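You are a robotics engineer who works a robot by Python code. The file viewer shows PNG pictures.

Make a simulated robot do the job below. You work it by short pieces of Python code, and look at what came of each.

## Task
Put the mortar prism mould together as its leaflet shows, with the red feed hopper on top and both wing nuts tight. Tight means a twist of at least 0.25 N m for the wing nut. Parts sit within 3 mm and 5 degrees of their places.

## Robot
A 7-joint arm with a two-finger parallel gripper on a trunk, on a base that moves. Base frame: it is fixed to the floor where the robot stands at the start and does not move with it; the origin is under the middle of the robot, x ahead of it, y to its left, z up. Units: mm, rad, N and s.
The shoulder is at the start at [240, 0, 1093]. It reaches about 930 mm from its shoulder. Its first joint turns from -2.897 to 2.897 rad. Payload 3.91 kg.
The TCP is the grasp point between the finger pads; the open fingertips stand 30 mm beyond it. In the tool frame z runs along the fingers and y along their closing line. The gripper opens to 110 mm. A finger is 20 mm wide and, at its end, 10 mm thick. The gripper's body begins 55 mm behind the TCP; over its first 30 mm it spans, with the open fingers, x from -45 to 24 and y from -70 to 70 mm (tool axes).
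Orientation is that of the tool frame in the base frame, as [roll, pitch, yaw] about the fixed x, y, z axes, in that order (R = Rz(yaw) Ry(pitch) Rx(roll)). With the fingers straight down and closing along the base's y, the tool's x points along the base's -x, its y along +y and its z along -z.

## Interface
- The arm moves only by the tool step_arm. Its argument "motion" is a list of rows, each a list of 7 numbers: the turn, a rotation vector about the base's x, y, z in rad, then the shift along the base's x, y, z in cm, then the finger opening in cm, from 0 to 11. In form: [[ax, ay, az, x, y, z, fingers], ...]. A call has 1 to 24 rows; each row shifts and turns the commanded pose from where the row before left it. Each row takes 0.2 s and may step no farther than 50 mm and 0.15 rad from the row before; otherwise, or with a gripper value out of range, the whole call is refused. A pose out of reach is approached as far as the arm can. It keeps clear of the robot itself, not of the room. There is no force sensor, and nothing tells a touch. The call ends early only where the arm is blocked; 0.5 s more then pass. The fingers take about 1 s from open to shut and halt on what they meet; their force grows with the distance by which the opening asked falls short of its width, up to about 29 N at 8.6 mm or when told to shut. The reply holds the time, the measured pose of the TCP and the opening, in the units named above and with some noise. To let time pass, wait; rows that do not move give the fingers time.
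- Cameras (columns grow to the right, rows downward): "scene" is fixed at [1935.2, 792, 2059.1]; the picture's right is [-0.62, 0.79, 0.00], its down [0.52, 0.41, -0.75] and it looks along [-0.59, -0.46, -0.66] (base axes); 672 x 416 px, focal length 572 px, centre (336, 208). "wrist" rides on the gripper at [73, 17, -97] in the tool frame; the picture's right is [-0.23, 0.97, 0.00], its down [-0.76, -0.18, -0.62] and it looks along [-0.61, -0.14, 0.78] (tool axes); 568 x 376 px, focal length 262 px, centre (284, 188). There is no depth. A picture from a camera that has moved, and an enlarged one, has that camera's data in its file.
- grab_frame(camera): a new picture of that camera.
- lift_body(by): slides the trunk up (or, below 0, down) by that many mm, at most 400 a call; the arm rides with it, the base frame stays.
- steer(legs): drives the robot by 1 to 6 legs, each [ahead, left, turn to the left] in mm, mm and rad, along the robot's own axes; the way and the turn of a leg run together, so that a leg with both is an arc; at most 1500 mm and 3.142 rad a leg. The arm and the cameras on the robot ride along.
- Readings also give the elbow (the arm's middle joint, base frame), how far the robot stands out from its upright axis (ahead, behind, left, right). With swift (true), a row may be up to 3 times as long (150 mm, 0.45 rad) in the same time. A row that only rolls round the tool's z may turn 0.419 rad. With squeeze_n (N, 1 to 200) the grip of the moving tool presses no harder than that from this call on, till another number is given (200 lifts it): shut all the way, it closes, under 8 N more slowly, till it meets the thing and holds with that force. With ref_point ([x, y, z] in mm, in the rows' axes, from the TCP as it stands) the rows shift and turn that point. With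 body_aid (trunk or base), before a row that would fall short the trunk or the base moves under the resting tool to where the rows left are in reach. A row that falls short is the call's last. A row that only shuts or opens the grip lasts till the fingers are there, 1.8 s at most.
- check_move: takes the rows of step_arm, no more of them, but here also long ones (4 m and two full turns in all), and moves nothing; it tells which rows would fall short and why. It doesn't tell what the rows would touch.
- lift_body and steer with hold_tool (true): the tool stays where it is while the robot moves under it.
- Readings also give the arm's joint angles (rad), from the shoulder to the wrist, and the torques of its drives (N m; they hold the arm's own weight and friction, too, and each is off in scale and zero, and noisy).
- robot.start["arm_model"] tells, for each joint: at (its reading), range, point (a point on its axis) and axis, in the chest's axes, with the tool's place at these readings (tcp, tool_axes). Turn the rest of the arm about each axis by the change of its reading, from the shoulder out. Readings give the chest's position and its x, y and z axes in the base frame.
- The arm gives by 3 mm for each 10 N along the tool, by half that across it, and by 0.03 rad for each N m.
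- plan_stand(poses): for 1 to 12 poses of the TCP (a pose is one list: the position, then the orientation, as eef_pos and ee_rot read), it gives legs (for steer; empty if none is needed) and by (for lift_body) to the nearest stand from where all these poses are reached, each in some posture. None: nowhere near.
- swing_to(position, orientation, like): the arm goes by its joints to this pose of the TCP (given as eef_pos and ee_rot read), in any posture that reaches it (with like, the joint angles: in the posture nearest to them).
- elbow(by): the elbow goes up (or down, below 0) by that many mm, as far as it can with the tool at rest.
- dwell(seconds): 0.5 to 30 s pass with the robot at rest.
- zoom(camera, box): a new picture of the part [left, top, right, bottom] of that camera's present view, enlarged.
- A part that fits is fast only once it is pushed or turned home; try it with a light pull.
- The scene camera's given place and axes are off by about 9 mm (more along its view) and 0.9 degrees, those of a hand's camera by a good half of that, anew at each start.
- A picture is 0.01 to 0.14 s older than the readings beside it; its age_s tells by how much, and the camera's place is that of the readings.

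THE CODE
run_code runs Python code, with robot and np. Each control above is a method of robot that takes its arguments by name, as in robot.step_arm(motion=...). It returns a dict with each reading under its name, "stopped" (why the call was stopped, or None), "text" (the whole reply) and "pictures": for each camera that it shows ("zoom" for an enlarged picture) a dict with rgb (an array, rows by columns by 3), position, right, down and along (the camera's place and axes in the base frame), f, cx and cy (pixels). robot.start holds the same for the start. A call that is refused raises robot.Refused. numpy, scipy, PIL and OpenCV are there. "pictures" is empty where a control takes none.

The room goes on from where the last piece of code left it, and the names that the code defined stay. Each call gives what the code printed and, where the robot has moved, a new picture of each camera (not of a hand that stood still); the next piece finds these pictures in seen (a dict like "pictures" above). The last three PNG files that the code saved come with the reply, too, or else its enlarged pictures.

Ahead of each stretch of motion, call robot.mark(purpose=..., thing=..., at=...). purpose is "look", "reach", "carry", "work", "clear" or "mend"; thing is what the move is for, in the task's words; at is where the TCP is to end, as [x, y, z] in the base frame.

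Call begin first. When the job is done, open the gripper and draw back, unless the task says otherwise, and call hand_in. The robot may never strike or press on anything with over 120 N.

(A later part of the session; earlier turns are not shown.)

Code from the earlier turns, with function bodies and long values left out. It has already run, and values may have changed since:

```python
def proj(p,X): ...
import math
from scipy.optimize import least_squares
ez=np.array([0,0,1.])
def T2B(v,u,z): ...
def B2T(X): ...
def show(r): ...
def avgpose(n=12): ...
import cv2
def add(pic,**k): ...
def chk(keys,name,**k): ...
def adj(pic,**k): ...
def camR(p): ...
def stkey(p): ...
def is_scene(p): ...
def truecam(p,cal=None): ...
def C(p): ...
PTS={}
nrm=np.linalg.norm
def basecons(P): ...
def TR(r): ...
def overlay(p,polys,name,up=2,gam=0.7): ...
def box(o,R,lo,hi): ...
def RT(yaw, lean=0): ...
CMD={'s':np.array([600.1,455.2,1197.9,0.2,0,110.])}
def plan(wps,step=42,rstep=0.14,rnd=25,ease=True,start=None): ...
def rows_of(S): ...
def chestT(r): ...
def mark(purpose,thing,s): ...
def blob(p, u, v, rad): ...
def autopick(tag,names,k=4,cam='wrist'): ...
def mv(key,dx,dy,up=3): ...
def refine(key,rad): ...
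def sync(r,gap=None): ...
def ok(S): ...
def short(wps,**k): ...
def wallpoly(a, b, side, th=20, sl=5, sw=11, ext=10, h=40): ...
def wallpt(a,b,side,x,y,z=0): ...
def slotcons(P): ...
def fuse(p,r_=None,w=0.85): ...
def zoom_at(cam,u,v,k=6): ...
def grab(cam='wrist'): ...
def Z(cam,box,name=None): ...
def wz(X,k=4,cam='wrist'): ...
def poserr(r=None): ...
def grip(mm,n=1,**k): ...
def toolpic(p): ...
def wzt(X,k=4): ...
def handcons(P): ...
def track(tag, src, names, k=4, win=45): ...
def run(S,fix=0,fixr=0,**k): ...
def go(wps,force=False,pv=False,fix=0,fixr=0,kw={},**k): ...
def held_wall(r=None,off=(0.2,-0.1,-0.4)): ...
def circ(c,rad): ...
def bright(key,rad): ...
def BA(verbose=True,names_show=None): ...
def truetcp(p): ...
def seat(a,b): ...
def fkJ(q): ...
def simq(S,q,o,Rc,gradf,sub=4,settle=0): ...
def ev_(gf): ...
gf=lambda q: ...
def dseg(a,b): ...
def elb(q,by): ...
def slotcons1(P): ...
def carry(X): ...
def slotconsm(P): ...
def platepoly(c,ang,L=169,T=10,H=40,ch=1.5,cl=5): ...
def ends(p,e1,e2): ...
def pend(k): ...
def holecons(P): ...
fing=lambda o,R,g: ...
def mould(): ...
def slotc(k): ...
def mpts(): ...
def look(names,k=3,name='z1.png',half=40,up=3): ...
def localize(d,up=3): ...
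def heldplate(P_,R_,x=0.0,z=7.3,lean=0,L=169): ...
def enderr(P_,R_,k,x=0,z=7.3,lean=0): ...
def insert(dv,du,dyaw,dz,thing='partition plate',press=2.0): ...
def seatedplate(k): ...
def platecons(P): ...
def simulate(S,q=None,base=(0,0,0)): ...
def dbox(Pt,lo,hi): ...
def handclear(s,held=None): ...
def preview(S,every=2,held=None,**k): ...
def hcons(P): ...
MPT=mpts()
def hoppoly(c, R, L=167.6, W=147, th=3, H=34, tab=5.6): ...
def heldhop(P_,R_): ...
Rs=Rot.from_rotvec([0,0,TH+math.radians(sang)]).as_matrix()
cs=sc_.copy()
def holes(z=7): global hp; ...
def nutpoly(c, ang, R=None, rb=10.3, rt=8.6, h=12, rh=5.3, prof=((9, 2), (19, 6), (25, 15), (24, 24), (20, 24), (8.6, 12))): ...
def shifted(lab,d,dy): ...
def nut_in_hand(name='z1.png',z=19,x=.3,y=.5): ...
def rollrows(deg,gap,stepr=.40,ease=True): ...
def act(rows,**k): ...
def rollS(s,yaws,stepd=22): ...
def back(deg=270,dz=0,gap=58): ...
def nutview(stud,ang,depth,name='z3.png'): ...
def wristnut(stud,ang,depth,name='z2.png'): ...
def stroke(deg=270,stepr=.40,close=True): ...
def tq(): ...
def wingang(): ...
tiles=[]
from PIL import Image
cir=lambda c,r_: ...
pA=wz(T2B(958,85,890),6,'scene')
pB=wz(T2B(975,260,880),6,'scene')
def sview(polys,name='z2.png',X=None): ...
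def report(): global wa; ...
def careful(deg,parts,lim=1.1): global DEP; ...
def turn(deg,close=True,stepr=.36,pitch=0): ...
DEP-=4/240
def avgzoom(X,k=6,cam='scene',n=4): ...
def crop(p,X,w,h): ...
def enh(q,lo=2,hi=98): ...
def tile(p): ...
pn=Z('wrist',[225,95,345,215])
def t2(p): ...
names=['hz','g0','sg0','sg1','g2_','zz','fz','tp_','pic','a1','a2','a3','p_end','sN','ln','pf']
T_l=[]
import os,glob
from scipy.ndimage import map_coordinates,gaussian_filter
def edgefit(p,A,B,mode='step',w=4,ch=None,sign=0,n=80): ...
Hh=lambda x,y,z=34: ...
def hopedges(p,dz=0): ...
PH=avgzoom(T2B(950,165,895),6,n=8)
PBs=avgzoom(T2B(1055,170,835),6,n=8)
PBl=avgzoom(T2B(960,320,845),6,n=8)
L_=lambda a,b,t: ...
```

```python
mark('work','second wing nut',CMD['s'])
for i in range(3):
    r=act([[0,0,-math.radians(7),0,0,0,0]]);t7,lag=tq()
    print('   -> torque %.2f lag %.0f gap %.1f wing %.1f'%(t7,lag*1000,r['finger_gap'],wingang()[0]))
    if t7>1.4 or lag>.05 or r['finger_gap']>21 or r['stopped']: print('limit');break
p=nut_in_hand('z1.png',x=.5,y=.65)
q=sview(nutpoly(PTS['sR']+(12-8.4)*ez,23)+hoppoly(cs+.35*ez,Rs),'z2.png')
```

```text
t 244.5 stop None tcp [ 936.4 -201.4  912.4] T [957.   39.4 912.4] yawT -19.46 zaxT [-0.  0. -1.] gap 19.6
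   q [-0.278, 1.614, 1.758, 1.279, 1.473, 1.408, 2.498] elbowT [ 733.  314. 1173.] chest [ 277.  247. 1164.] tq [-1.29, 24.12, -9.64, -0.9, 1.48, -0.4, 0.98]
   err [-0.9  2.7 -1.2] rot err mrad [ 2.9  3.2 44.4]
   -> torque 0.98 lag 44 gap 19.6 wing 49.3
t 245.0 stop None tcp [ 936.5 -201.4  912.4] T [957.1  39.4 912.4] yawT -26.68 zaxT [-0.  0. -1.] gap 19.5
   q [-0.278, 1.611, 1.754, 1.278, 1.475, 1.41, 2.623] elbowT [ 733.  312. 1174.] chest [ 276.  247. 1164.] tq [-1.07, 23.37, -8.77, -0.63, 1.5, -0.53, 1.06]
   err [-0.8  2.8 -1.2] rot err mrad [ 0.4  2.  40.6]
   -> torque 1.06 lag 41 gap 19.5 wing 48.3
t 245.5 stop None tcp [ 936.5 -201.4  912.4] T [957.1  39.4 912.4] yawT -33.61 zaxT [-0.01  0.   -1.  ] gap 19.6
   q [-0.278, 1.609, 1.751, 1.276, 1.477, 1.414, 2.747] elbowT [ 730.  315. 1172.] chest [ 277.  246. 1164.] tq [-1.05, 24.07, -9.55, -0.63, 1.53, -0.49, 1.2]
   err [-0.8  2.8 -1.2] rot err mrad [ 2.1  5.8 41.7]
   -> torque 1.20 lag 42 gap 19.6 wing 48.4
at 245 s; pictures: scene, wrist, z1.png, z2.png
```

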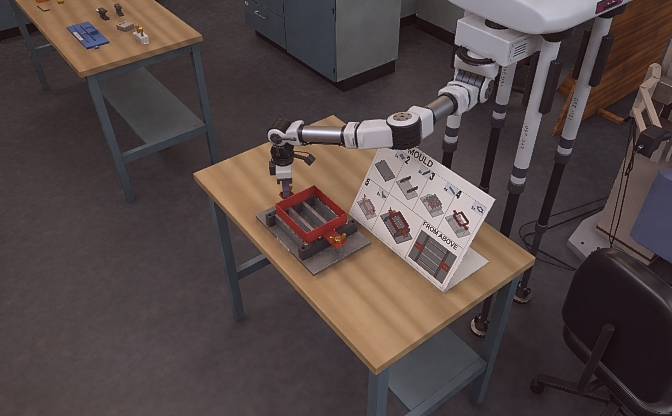

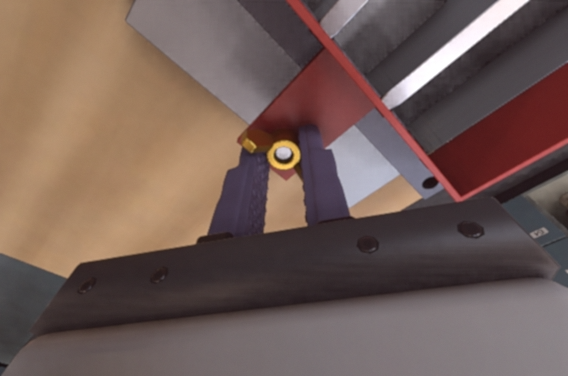

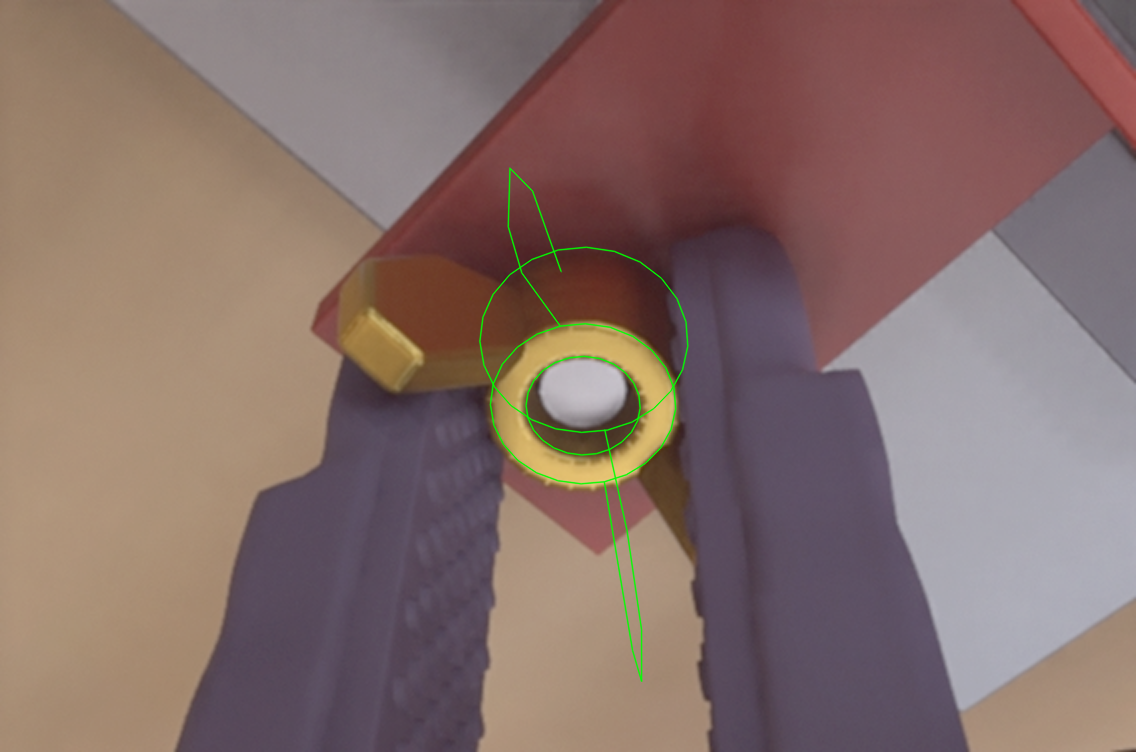

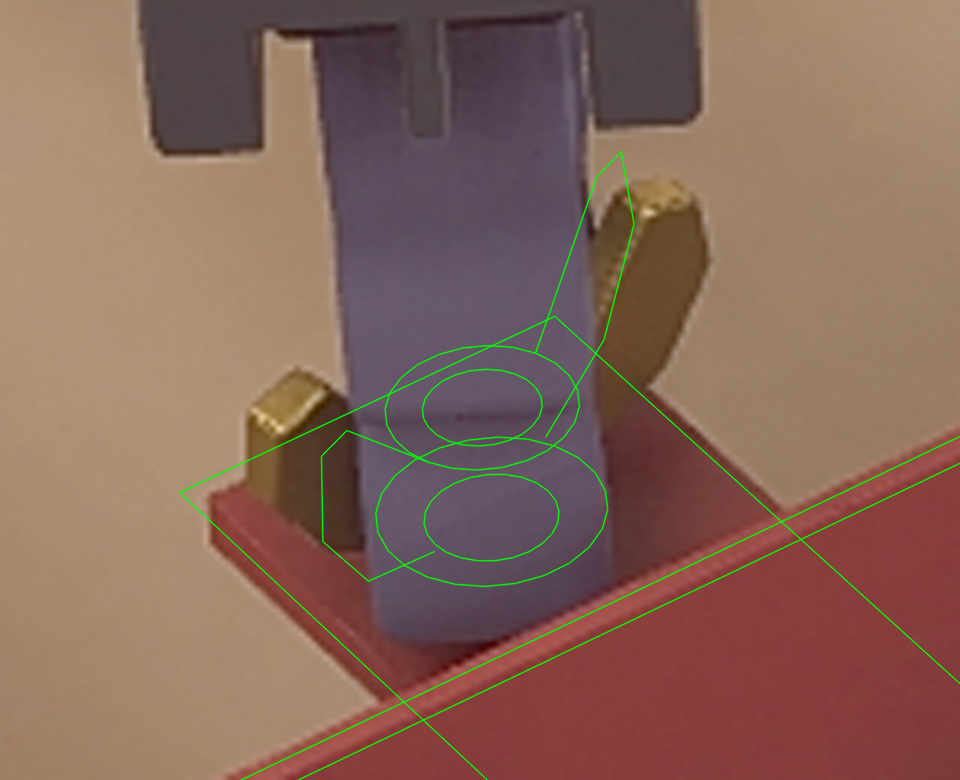

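```python
DEP+=21/240
r=back(186)
r=act([[0,0,0,0,0,0,0]]+rollrows(-26,0,.16));TURNED=20
def rep(r):
    t7,lag=tq();print('   -> turned %d torque %.2f lag %.0f gap %.1f wing %.1f'%(TURNED,t7,lag*1000,r['finger_gap'],wingang()[0]))
    return t7>1.45 or lag>.052 or r['finger_gap']>21 or r['stopped']
if not rep(r):
    for i in range(9):
        r=act(rollrows(-10,0,.1,False));TURNED+=10
        if rep(r): print('limit');break
p=nut_in_hand('z1.png',x=.5,y=.65)
q=sview(nutpoly(PTS['sR']+(12-DEP-TURNED/240)*ez,CMD['s'][3]+39)+hoppoly(cs+.35*ez,Rs),'z2.png')
```

```text
t 248.4 stop None tcp [ 938.9 -200.3  914.5] T [959.1  41.1 914.5] yawT 150.61 zaxT [-0. -0. -1.] gap 58.0
   q [-0.264, 1.682, 1.85, 1.276, 1.379, 1.339, -0.456] elbowT [ 733.  311. 1196.] chest [ 277.  247. 1164.] tq [-0.25, 21.31, -8.25, -0.32, 0.21, 0.08, 0.06]
   err [1.2 4.4 0.9] rot err mrad [-0.5  0.3 10.6]
t 250.3 stop None tcp [ 937.2 -202.7  912.4] T [958.1  38.3 912.4] yawT 126.89 zaxT [-0.01 -0.01 -1.  ] gap 19.6
   q [-0.265, 1.667, 1.829, 1.274, 1.391, 1.354, -0.044] elbowT [ 733.  311. 1190.] chest [ 277.  246. 1164.] tq [-0.97, 22.69, -8.48, -0.92, 1.19, 0.19, 1.37]
   err [ 0.2  1.7 -1.2] rot err mrad [-4.6  4.8 50.4]
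   -> turned 20 torque 1.37 lag 50 gap 19.6 wing 50.1
t 251.0 stop None tcp [ 937.3 -202.9  912.4] T [958.2  38.2 912.4] yawT 117.09 zaxT [-0.01  0.   -1.  ] gap 20.6
   q [-0.264, 1.662, 1.824, 1.272, 1.4, 1.361, 0.126] elbowT [ 735.  311. 1189.] chest [ 276.  247. 1164.] tq [-1.01, 23.35, -8.66, -0.86, 1.59, -0.33, 1.38]
   err [ 0.3  1.5 -1.2] rot err mrad [ 1.6  5.9 53.9]
   -> turned 30 torque 1.38 lag 54 gap 20.6 wing 49.6
limit
at 251 s; pictures: scene, wrist, z1.png, z2.png
```

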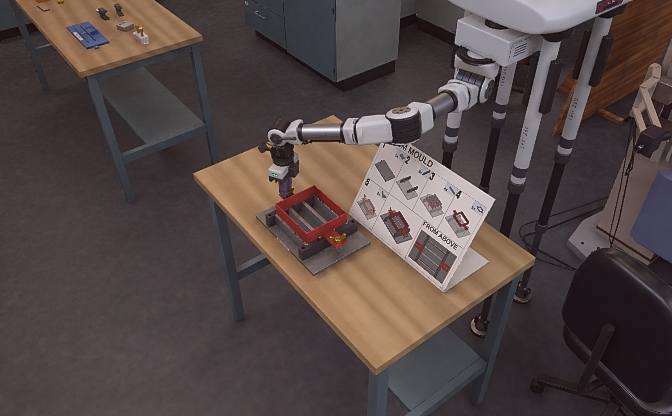

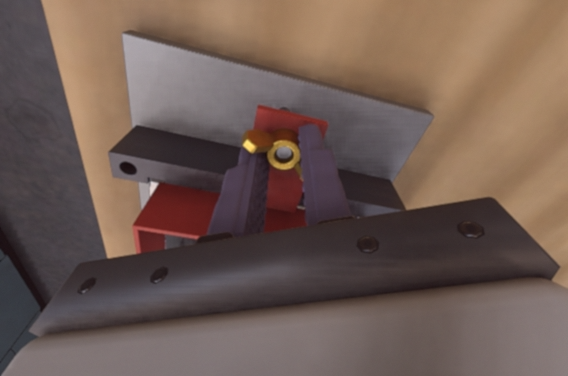

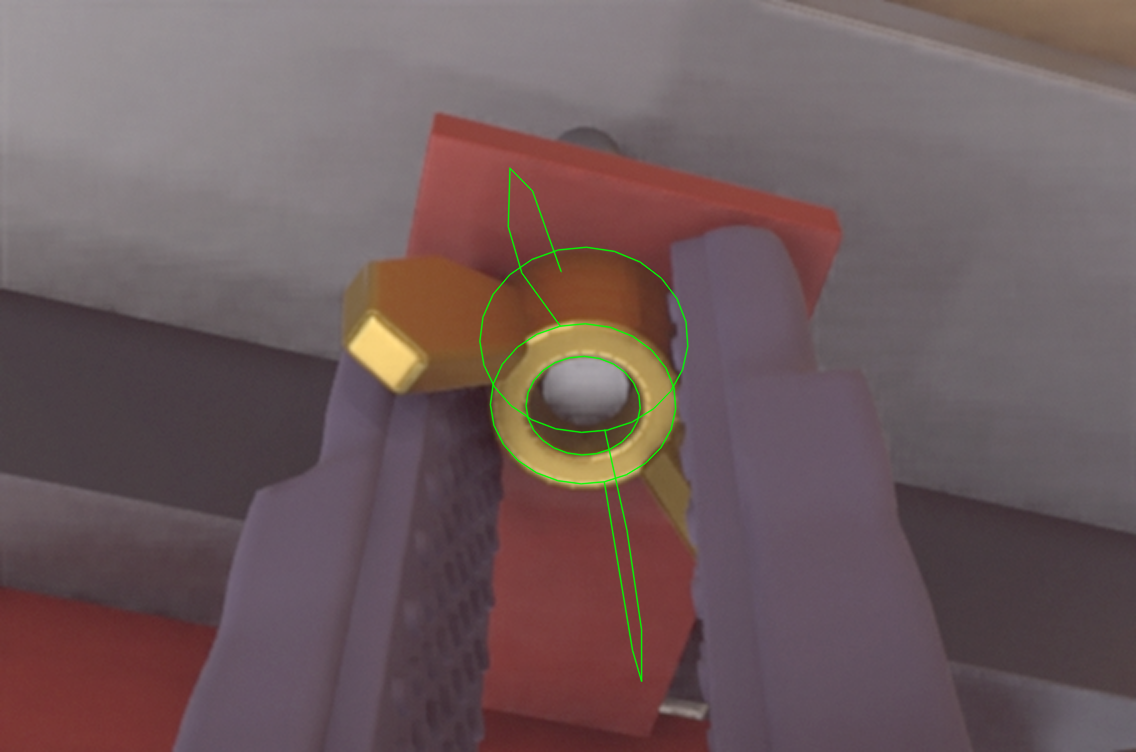

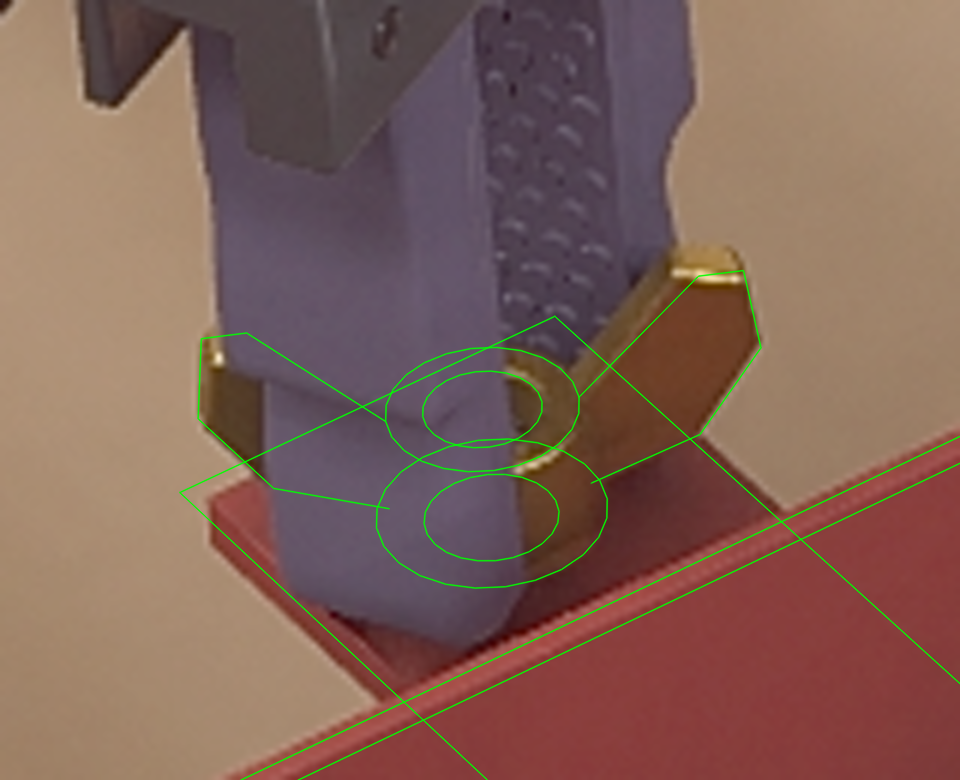

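```python
s=CMD['s'].copy();tg=[940,-20,1040,s[3],0,60]
mark('clear','second wing nut',tg)
r=grip(40)
S=plan([[s[0],s[1],965,s[3],0,50],tg],rnd=15);preview(S,0);t=ok(S);print(t)
if 'every row' in t: r=run(S)
PF=avgzoom(T2B(958,175,875),5,n=3);overlay(PF,[],'z1.png',up=2)
q=sview(nutpoly(PTS['sR']+(12-8.6)*ez,-27),'z2.png')
q=sview(nutpoly(PTS['sL']+(12-9.4)*ez,-20),'z3.png',PTS['sL']+2*ez)
```

```text
t 251.7 stop None tcp [ 939.6 -202.   913.7] T [960.3  39.6 913.7] yawT 114.85 zaxT [ 0.   -0.01 -1.  ] gap 40.3
   q [-0.267, 1.662, 1.822, 1.276, 1.405, 1.356, 0.166] elbowT [ 731.  312. 1189.] chest [ 277.  247. 1164.] tq [-0.89, 21.44, -8.33, -0.39, 0.19, 0.0, 0.09]
min clearance up/fore/hand [57, 109, 195] end q [-0.17  1.82  1.71  1.23  1.29  1.53  0.12] elb [ 727.  272. 1250.]
every row is in reach
t 253.5 stop None tcp [ 905.5 -250.9 1041.3] T [ 939.5  -16.3 1041.3] yawT 114.40 zaxT [-0. -0. -1.] gap 63.1
   q [-0.173, 1.824, 1.703, 1.234, 1.286, 1.531, 0.112] elbowT [ 728.  276. 1252.] chest [ 277.  247. 1164.] tq [-0.17, 21.15, -8.48, -1.58, 0.06, 0.15, 0.03]
   err [-0.5  3.7  1.3] rot err mrad [-2.5  0.6  6.9] rows 5
at 254 s; pictures: scene, wrist, z1.png, z2.png, z3.png
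```

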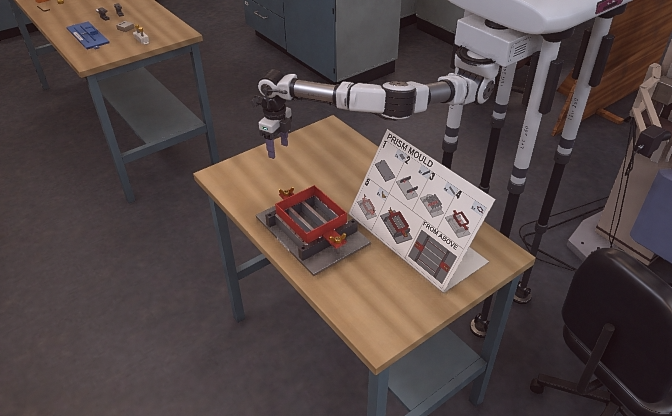

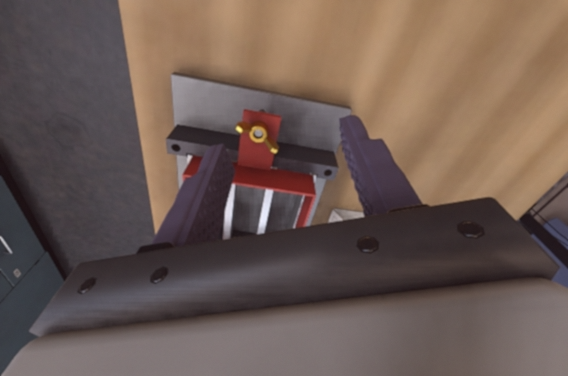

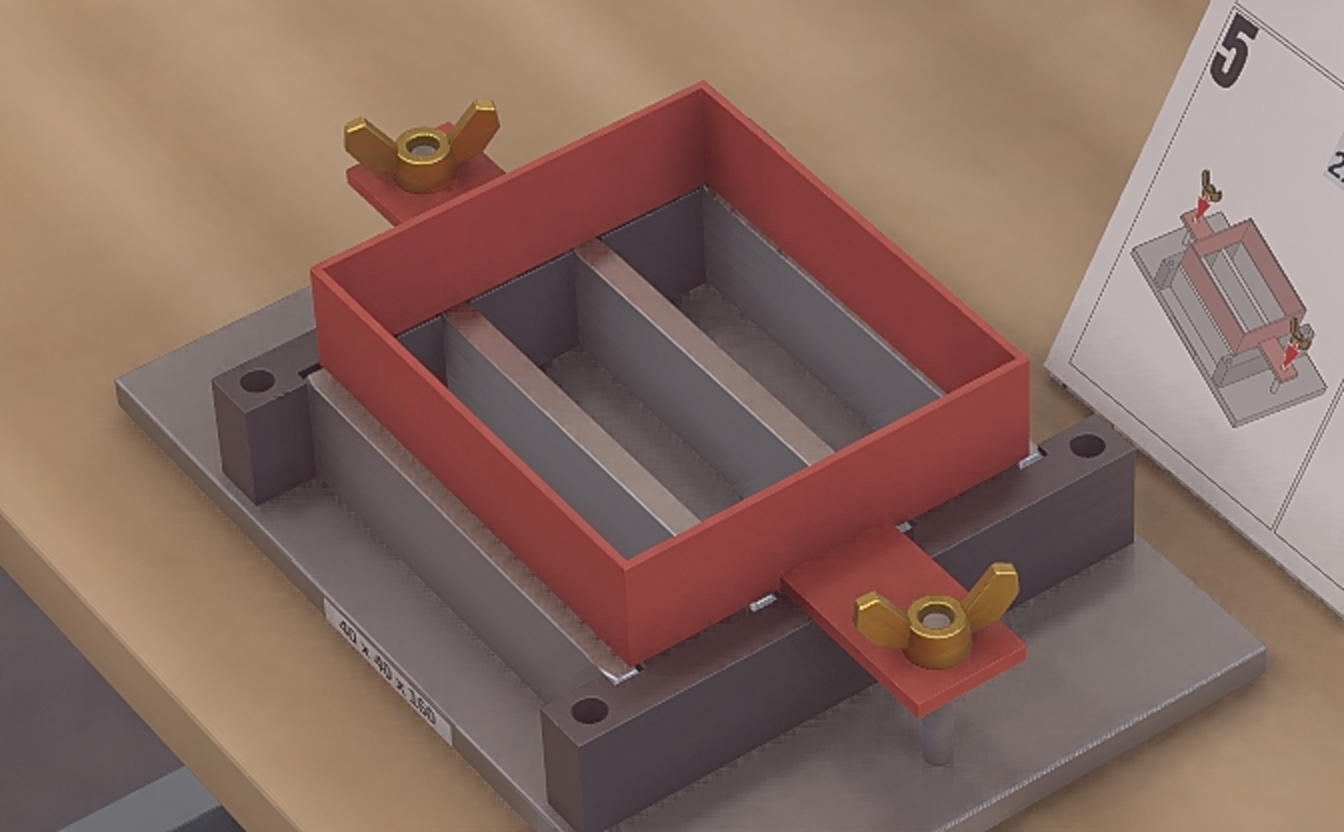

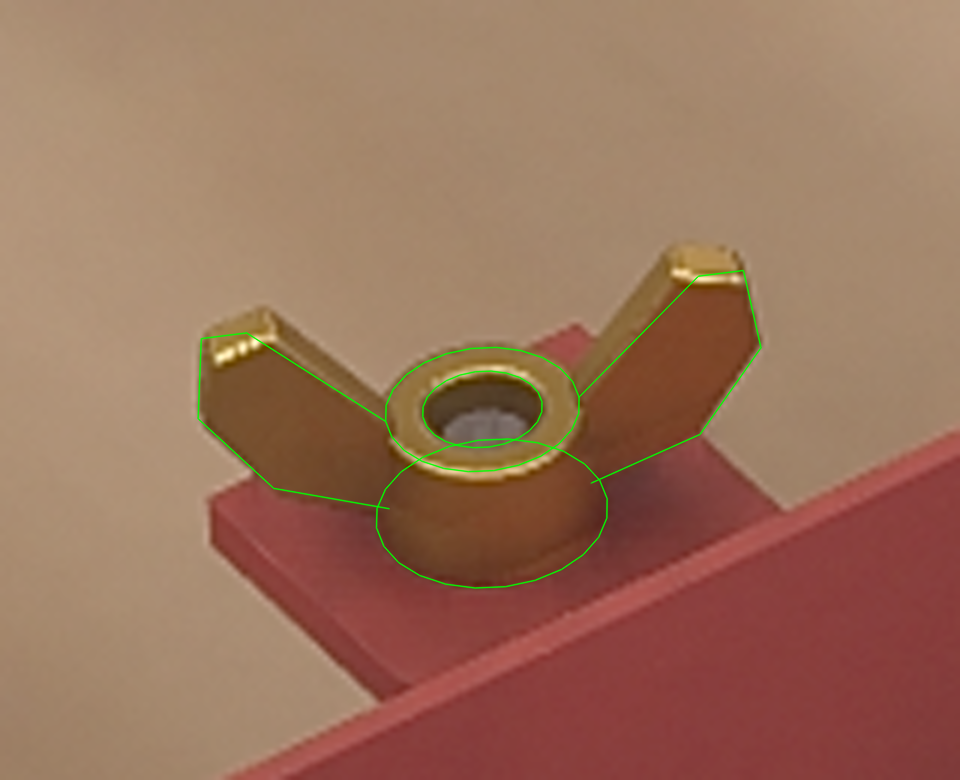

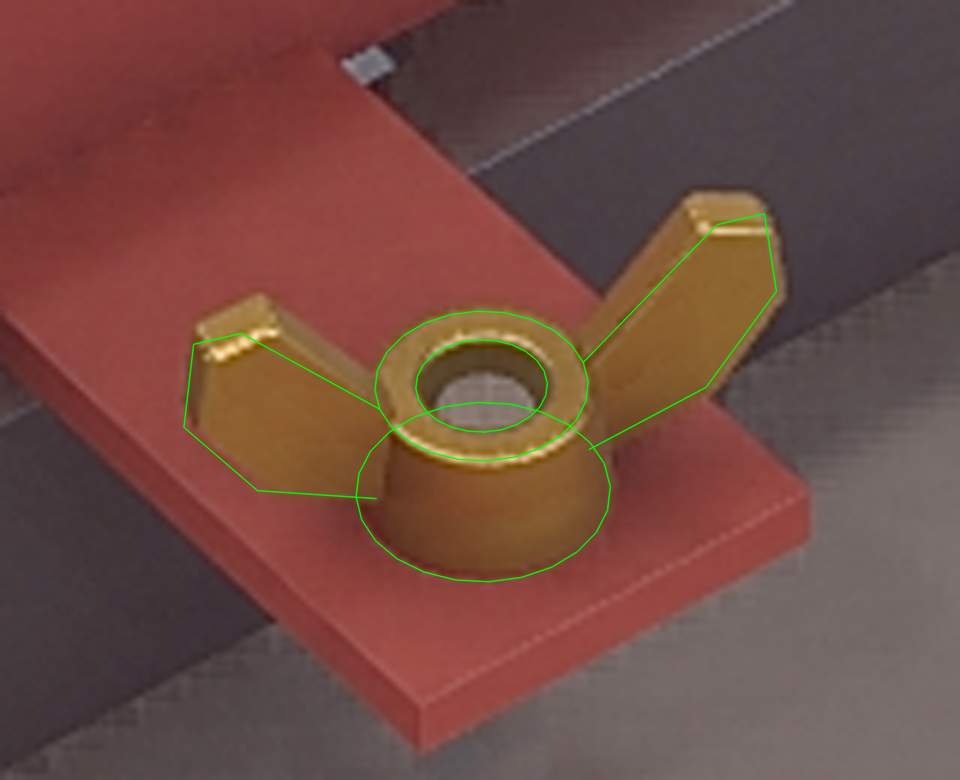

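```python
def warp_to(p,ref):
    s=ref['f']/p['f'];M=np.array([[s,0,(ref['cx']-.5)-s*(p['cx']-.5)],[0,s,(ref['cy']-.5)-s*(p['cy']-.5)]])
    return cv2.warpAffine(np.asarray(p['rgb'],np.float32),M,(672,416),flags=cv2.INTER_CUBIC)
def shift(ref,p,X,w=22,h=22):
    A=np.asarray(ref['rgb'],np.float32);Bm=warp_to(p,ref);u,v=proj(C(ref),X);u,v=int(u),int(v)
    if not(w+6<u<672-w-6 and h+6<v<416-h-6): return None
    a=gaussian_filter(A,(.7,.7,0))[v-h:v+h,u-w:u+w];a=(a-a.mean((0,1)))/a.std();Bg=gaussian_filter(Bm,(.7,.7,0));yy,xx=np.mgrid[v-h:v+h,u-w:u+w]
    def f(d):
        bb=np.stack([map_coordinates(Bg[...,k],[yy+d[1],xx+d[0]],order=1) for k in range(3)],-1);bb=(bb-bb.mean((0,1)))/max(bb.std(),1e-6);return (bb-a).ravel()
    s=least_squares(f,[.1,.1],diff_step=None,x_scale=1,method='lm');return s.x.round(2),round(float(np.sqrt(np.mean(s.fun**2))),2)
NOWL=avgzoom(T2B(975,260,880),6,n=6)
F={'left nut':(T2B(958.8,308.5,893),40,22),'left tab end corner':(T2B(978.8,328.5,878),10,10),'left tab near corner':(T2B(938.8,328.5,878),8,8),'hopper left far rim':(T2B(1031,257,914),14,14),'hopper left near rim':(T2B(886,257,914),14,14),'hopper right far rim':(T2B(1030,90,915),14,14),'left wall far hole':(PTS['hFL_'],20,16),'left wall near hole':(PTS['hNL_'],20,16),'base corner':(PTS['bNL'],14,14),'wall foot':(MPT['LFb']-40*ez,12,12)}
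print('shifts in px (x right, y down; 1.47 px per mm of height) relative to t=200')
for k,(X,w,h) in F.items(): print('%-22s'%k,'t244',shift(pB,PH,X,w,h),'now',shift(pB,NOWL,X,w,h))
def cr(p,X): 
    Bm=warp_to(p,pB);u,v=proj(C(pB),X);u,v=int(u),int(v);return cv2.resize(np.clip(Bm[v-45:v+55,u-60:u+60]*1.3,0,255).astype('uint8'),None,fx=4,fy=4,interpolation=cv2.INTER_CUBIC)
X=T2B(958.8,308.5,888)
Image.fromarray(np.hstack([cr(pB,X),cr(PBl,X),cr(NOWL,X)])).save('z1.png')
p=Z('wrist',[160,65,350,200]);overlay(p,[],'z2.png')
```

```text
shifts in px (x right, y down; 1.47 px per mm of height) relative to t=200
left nut               t244 (array([-0.  , -0.37]), 0.09) now (array([ 0.  , -0.43]), 0.09)
left tab end corner    t244 (array([0.1, 0.1]), 0.7) now (array([ 0.03, -1.06]), 0.06)
left tab near corner   t244 (array([ 0.17, -0.75]), 0.11) now (array([ 0.08, -0.84]), 0.07)
hopper left far rim    t244 (array([-0.69, -0.1 ]), 0.04) now (array([-0.79, -0.19]), 0.04)
hopper left near rim   t244 (array([-0.36,  0.29]), 0.05) now (array([-0.44,  0.19]), 0.1)
hopper right far rim   t244 (array([0.4 , 3.92]), 0.13) now (array([0.36, 3.95]), 0.16)
left wall far hole     t244 (array([-8.91, -8.05]), 1.16) now (array([0.03, 0.04]), 0.07)
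left wall near hole    t244 (array([-0.09,  0.08]), 0.1) now (array([-0.06,  0.02]), 0.08)
base corner            t244 (array([0.1, 0.1]), 0.67) now (array([-0.04,  0.  ]), 0.05)
wall foot              t244 (array([0.1, 0.1]), 0.95) now (array([0.01, 0.06]), 0.06)
at 254 s; pictures: z1.png, z2.png
```

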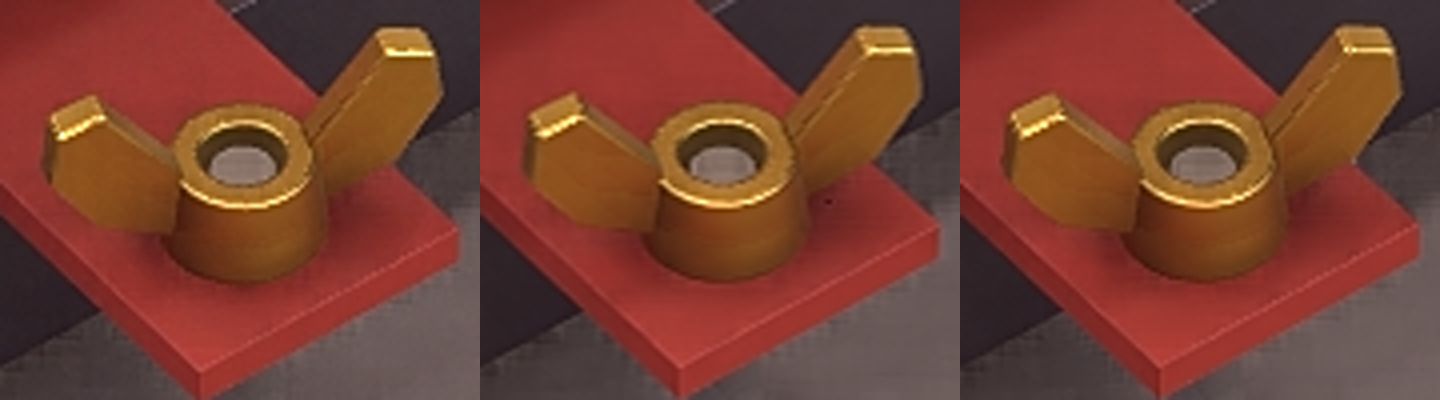

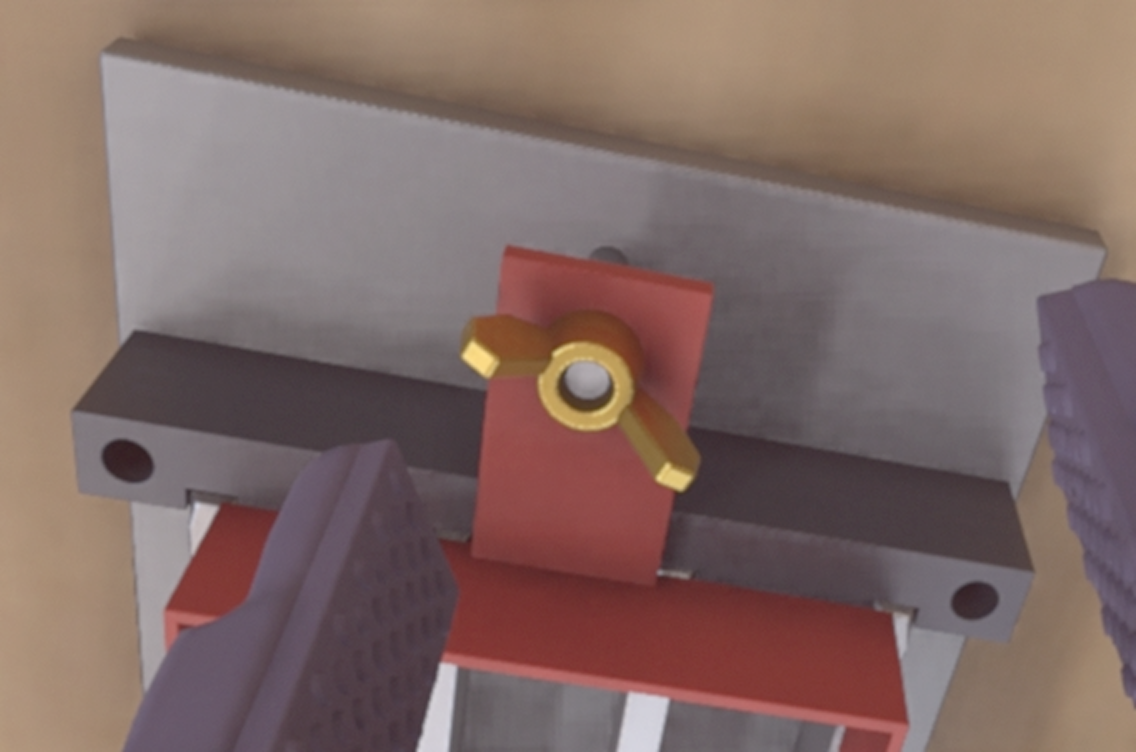

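```python
NOWH=avgzoom(T2B(950,165,895),6,n=8)
F={'right tab far corner':(T2B(977,20.5,879),8,10),'hopper right near rim':(T2B(885,90,915),14,14),'hopper right far rim':(T2B(1030,90,915),8,8),'hopper left far rim':(T2B(1031,257,914),14,14),'hopper left near rim':(T2B(886,257,914),14,14),'right wall hole':(PTS['hFR_'],20,16),'left nut':(T2B(958.8,308.5,893),40,22),'right base corner':(PTS['bFR']+T2B(-8,12,0),6,10)}
for k,(X,w,h) in F.items(): print('%-22s'%k,'t200->244',shift(pA,PH,X,w,h),'t244->now',shift(PH,NOWH,X,w,h))
o2=hopedges(NOWH)
overlay(NOWH,hoppoly(cs+.35*ez,Rs,tab=6),'z1.png')
pl=wz(T2B(760,390,960),2.6,'scene');overlay(pl,[PTS[k] for k in('LTL','LTR','foot','footR')],'z2.png')
```

```text
right tab far corner   t200->244 (array([1.56, 6.31]), 0.1) t244->now (array([-0.07,  0.29]), 0.07)
hopper right near rim  t200->244 (array([0.59, 4.3 ]), 0.07) t244->now (array([-0.34,  0.33]), 0.1)
hopper right far rim   t200->244 (array([0.38, 3.91]), 0.09) t244->now (array([-0.05,  0.14]), 0.05)
hopper left far rim    t200->244 None t244->now (array([-0.06, -0.03]), 0.03)
hopper left near rim   t200->244 (array([-0.38,  0.25]), 0.04) t244->now (array([-0.1 , -0.04]), 0.09)
right wall hole        t200->244 (array([0.01, 0.05]), 0.12) t244->now (array([ 0.04, -0.09]), 0.12)
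left nut               t200->244 None t244->now (array([-0.03, -0.04]), 0.06)
right base corner      t200->244 (array([0.67, 0.24]), 0.12) t244->now (array([1.9 , 1.99]), 0.08)
u near outer   yaw -5.33 pos 885.69 sd 0.030 n 76
u near inner   yaw -5.93 pos 886.12 sd 0.006 n 80
u far inner    yaw -6.00 pos 1027.64 sd 0.029 n 78
u far outer    yaw -5.12 pos 1030.54 sd 0.022 n 76
v right outer  yaw 29.77 pos 90.18 sd 1.366 n 80
v right inner  yaw -5.58 pos 91.50 sd 0.018 n 79
v left inner   yaw -6.07 pos 253.73 sd 0.047 n 72
v left outer   yaw -4.77 pos 256.73 sd 0.036 n 76
at 254 s; pictures: z1.png, z2.png
```

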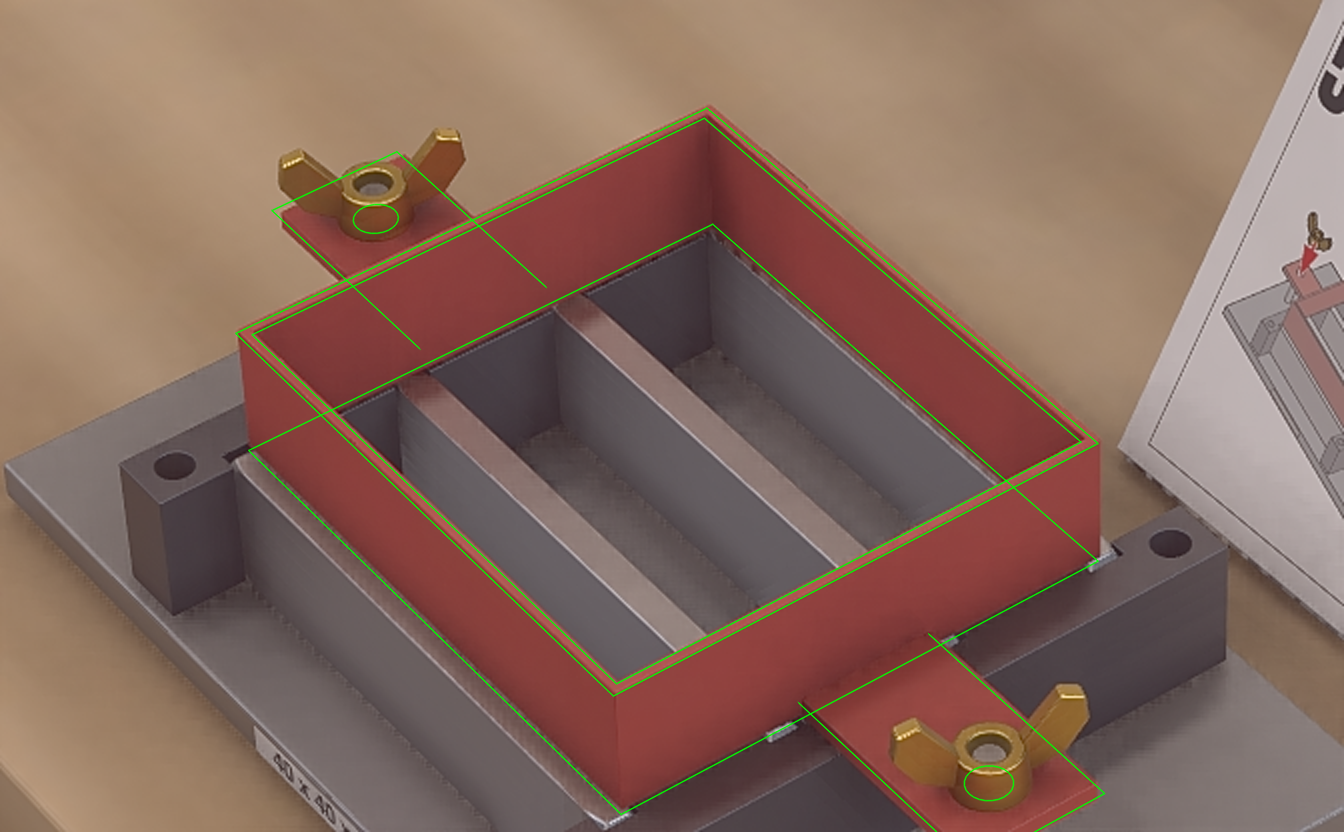

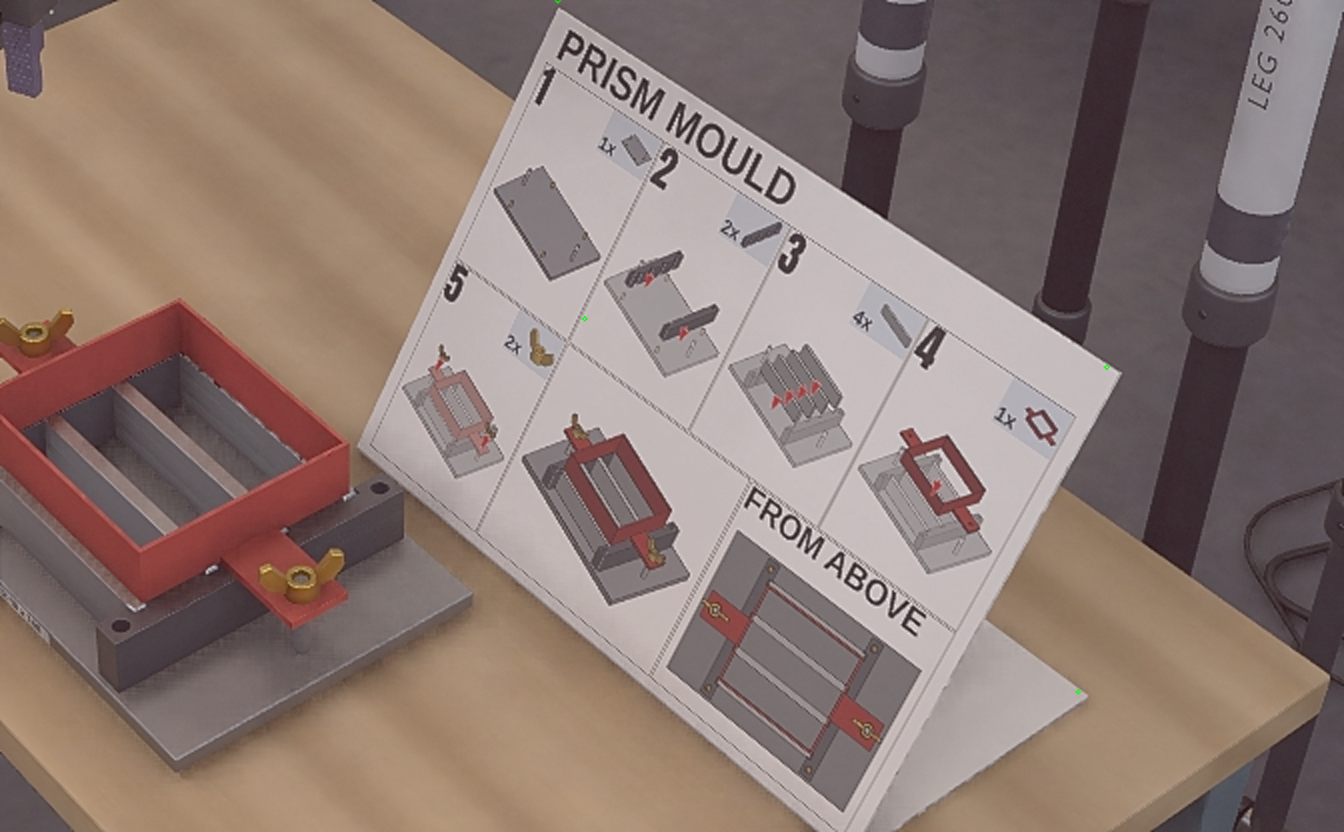

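Request:
hand_in()

```text
Handed in.
```

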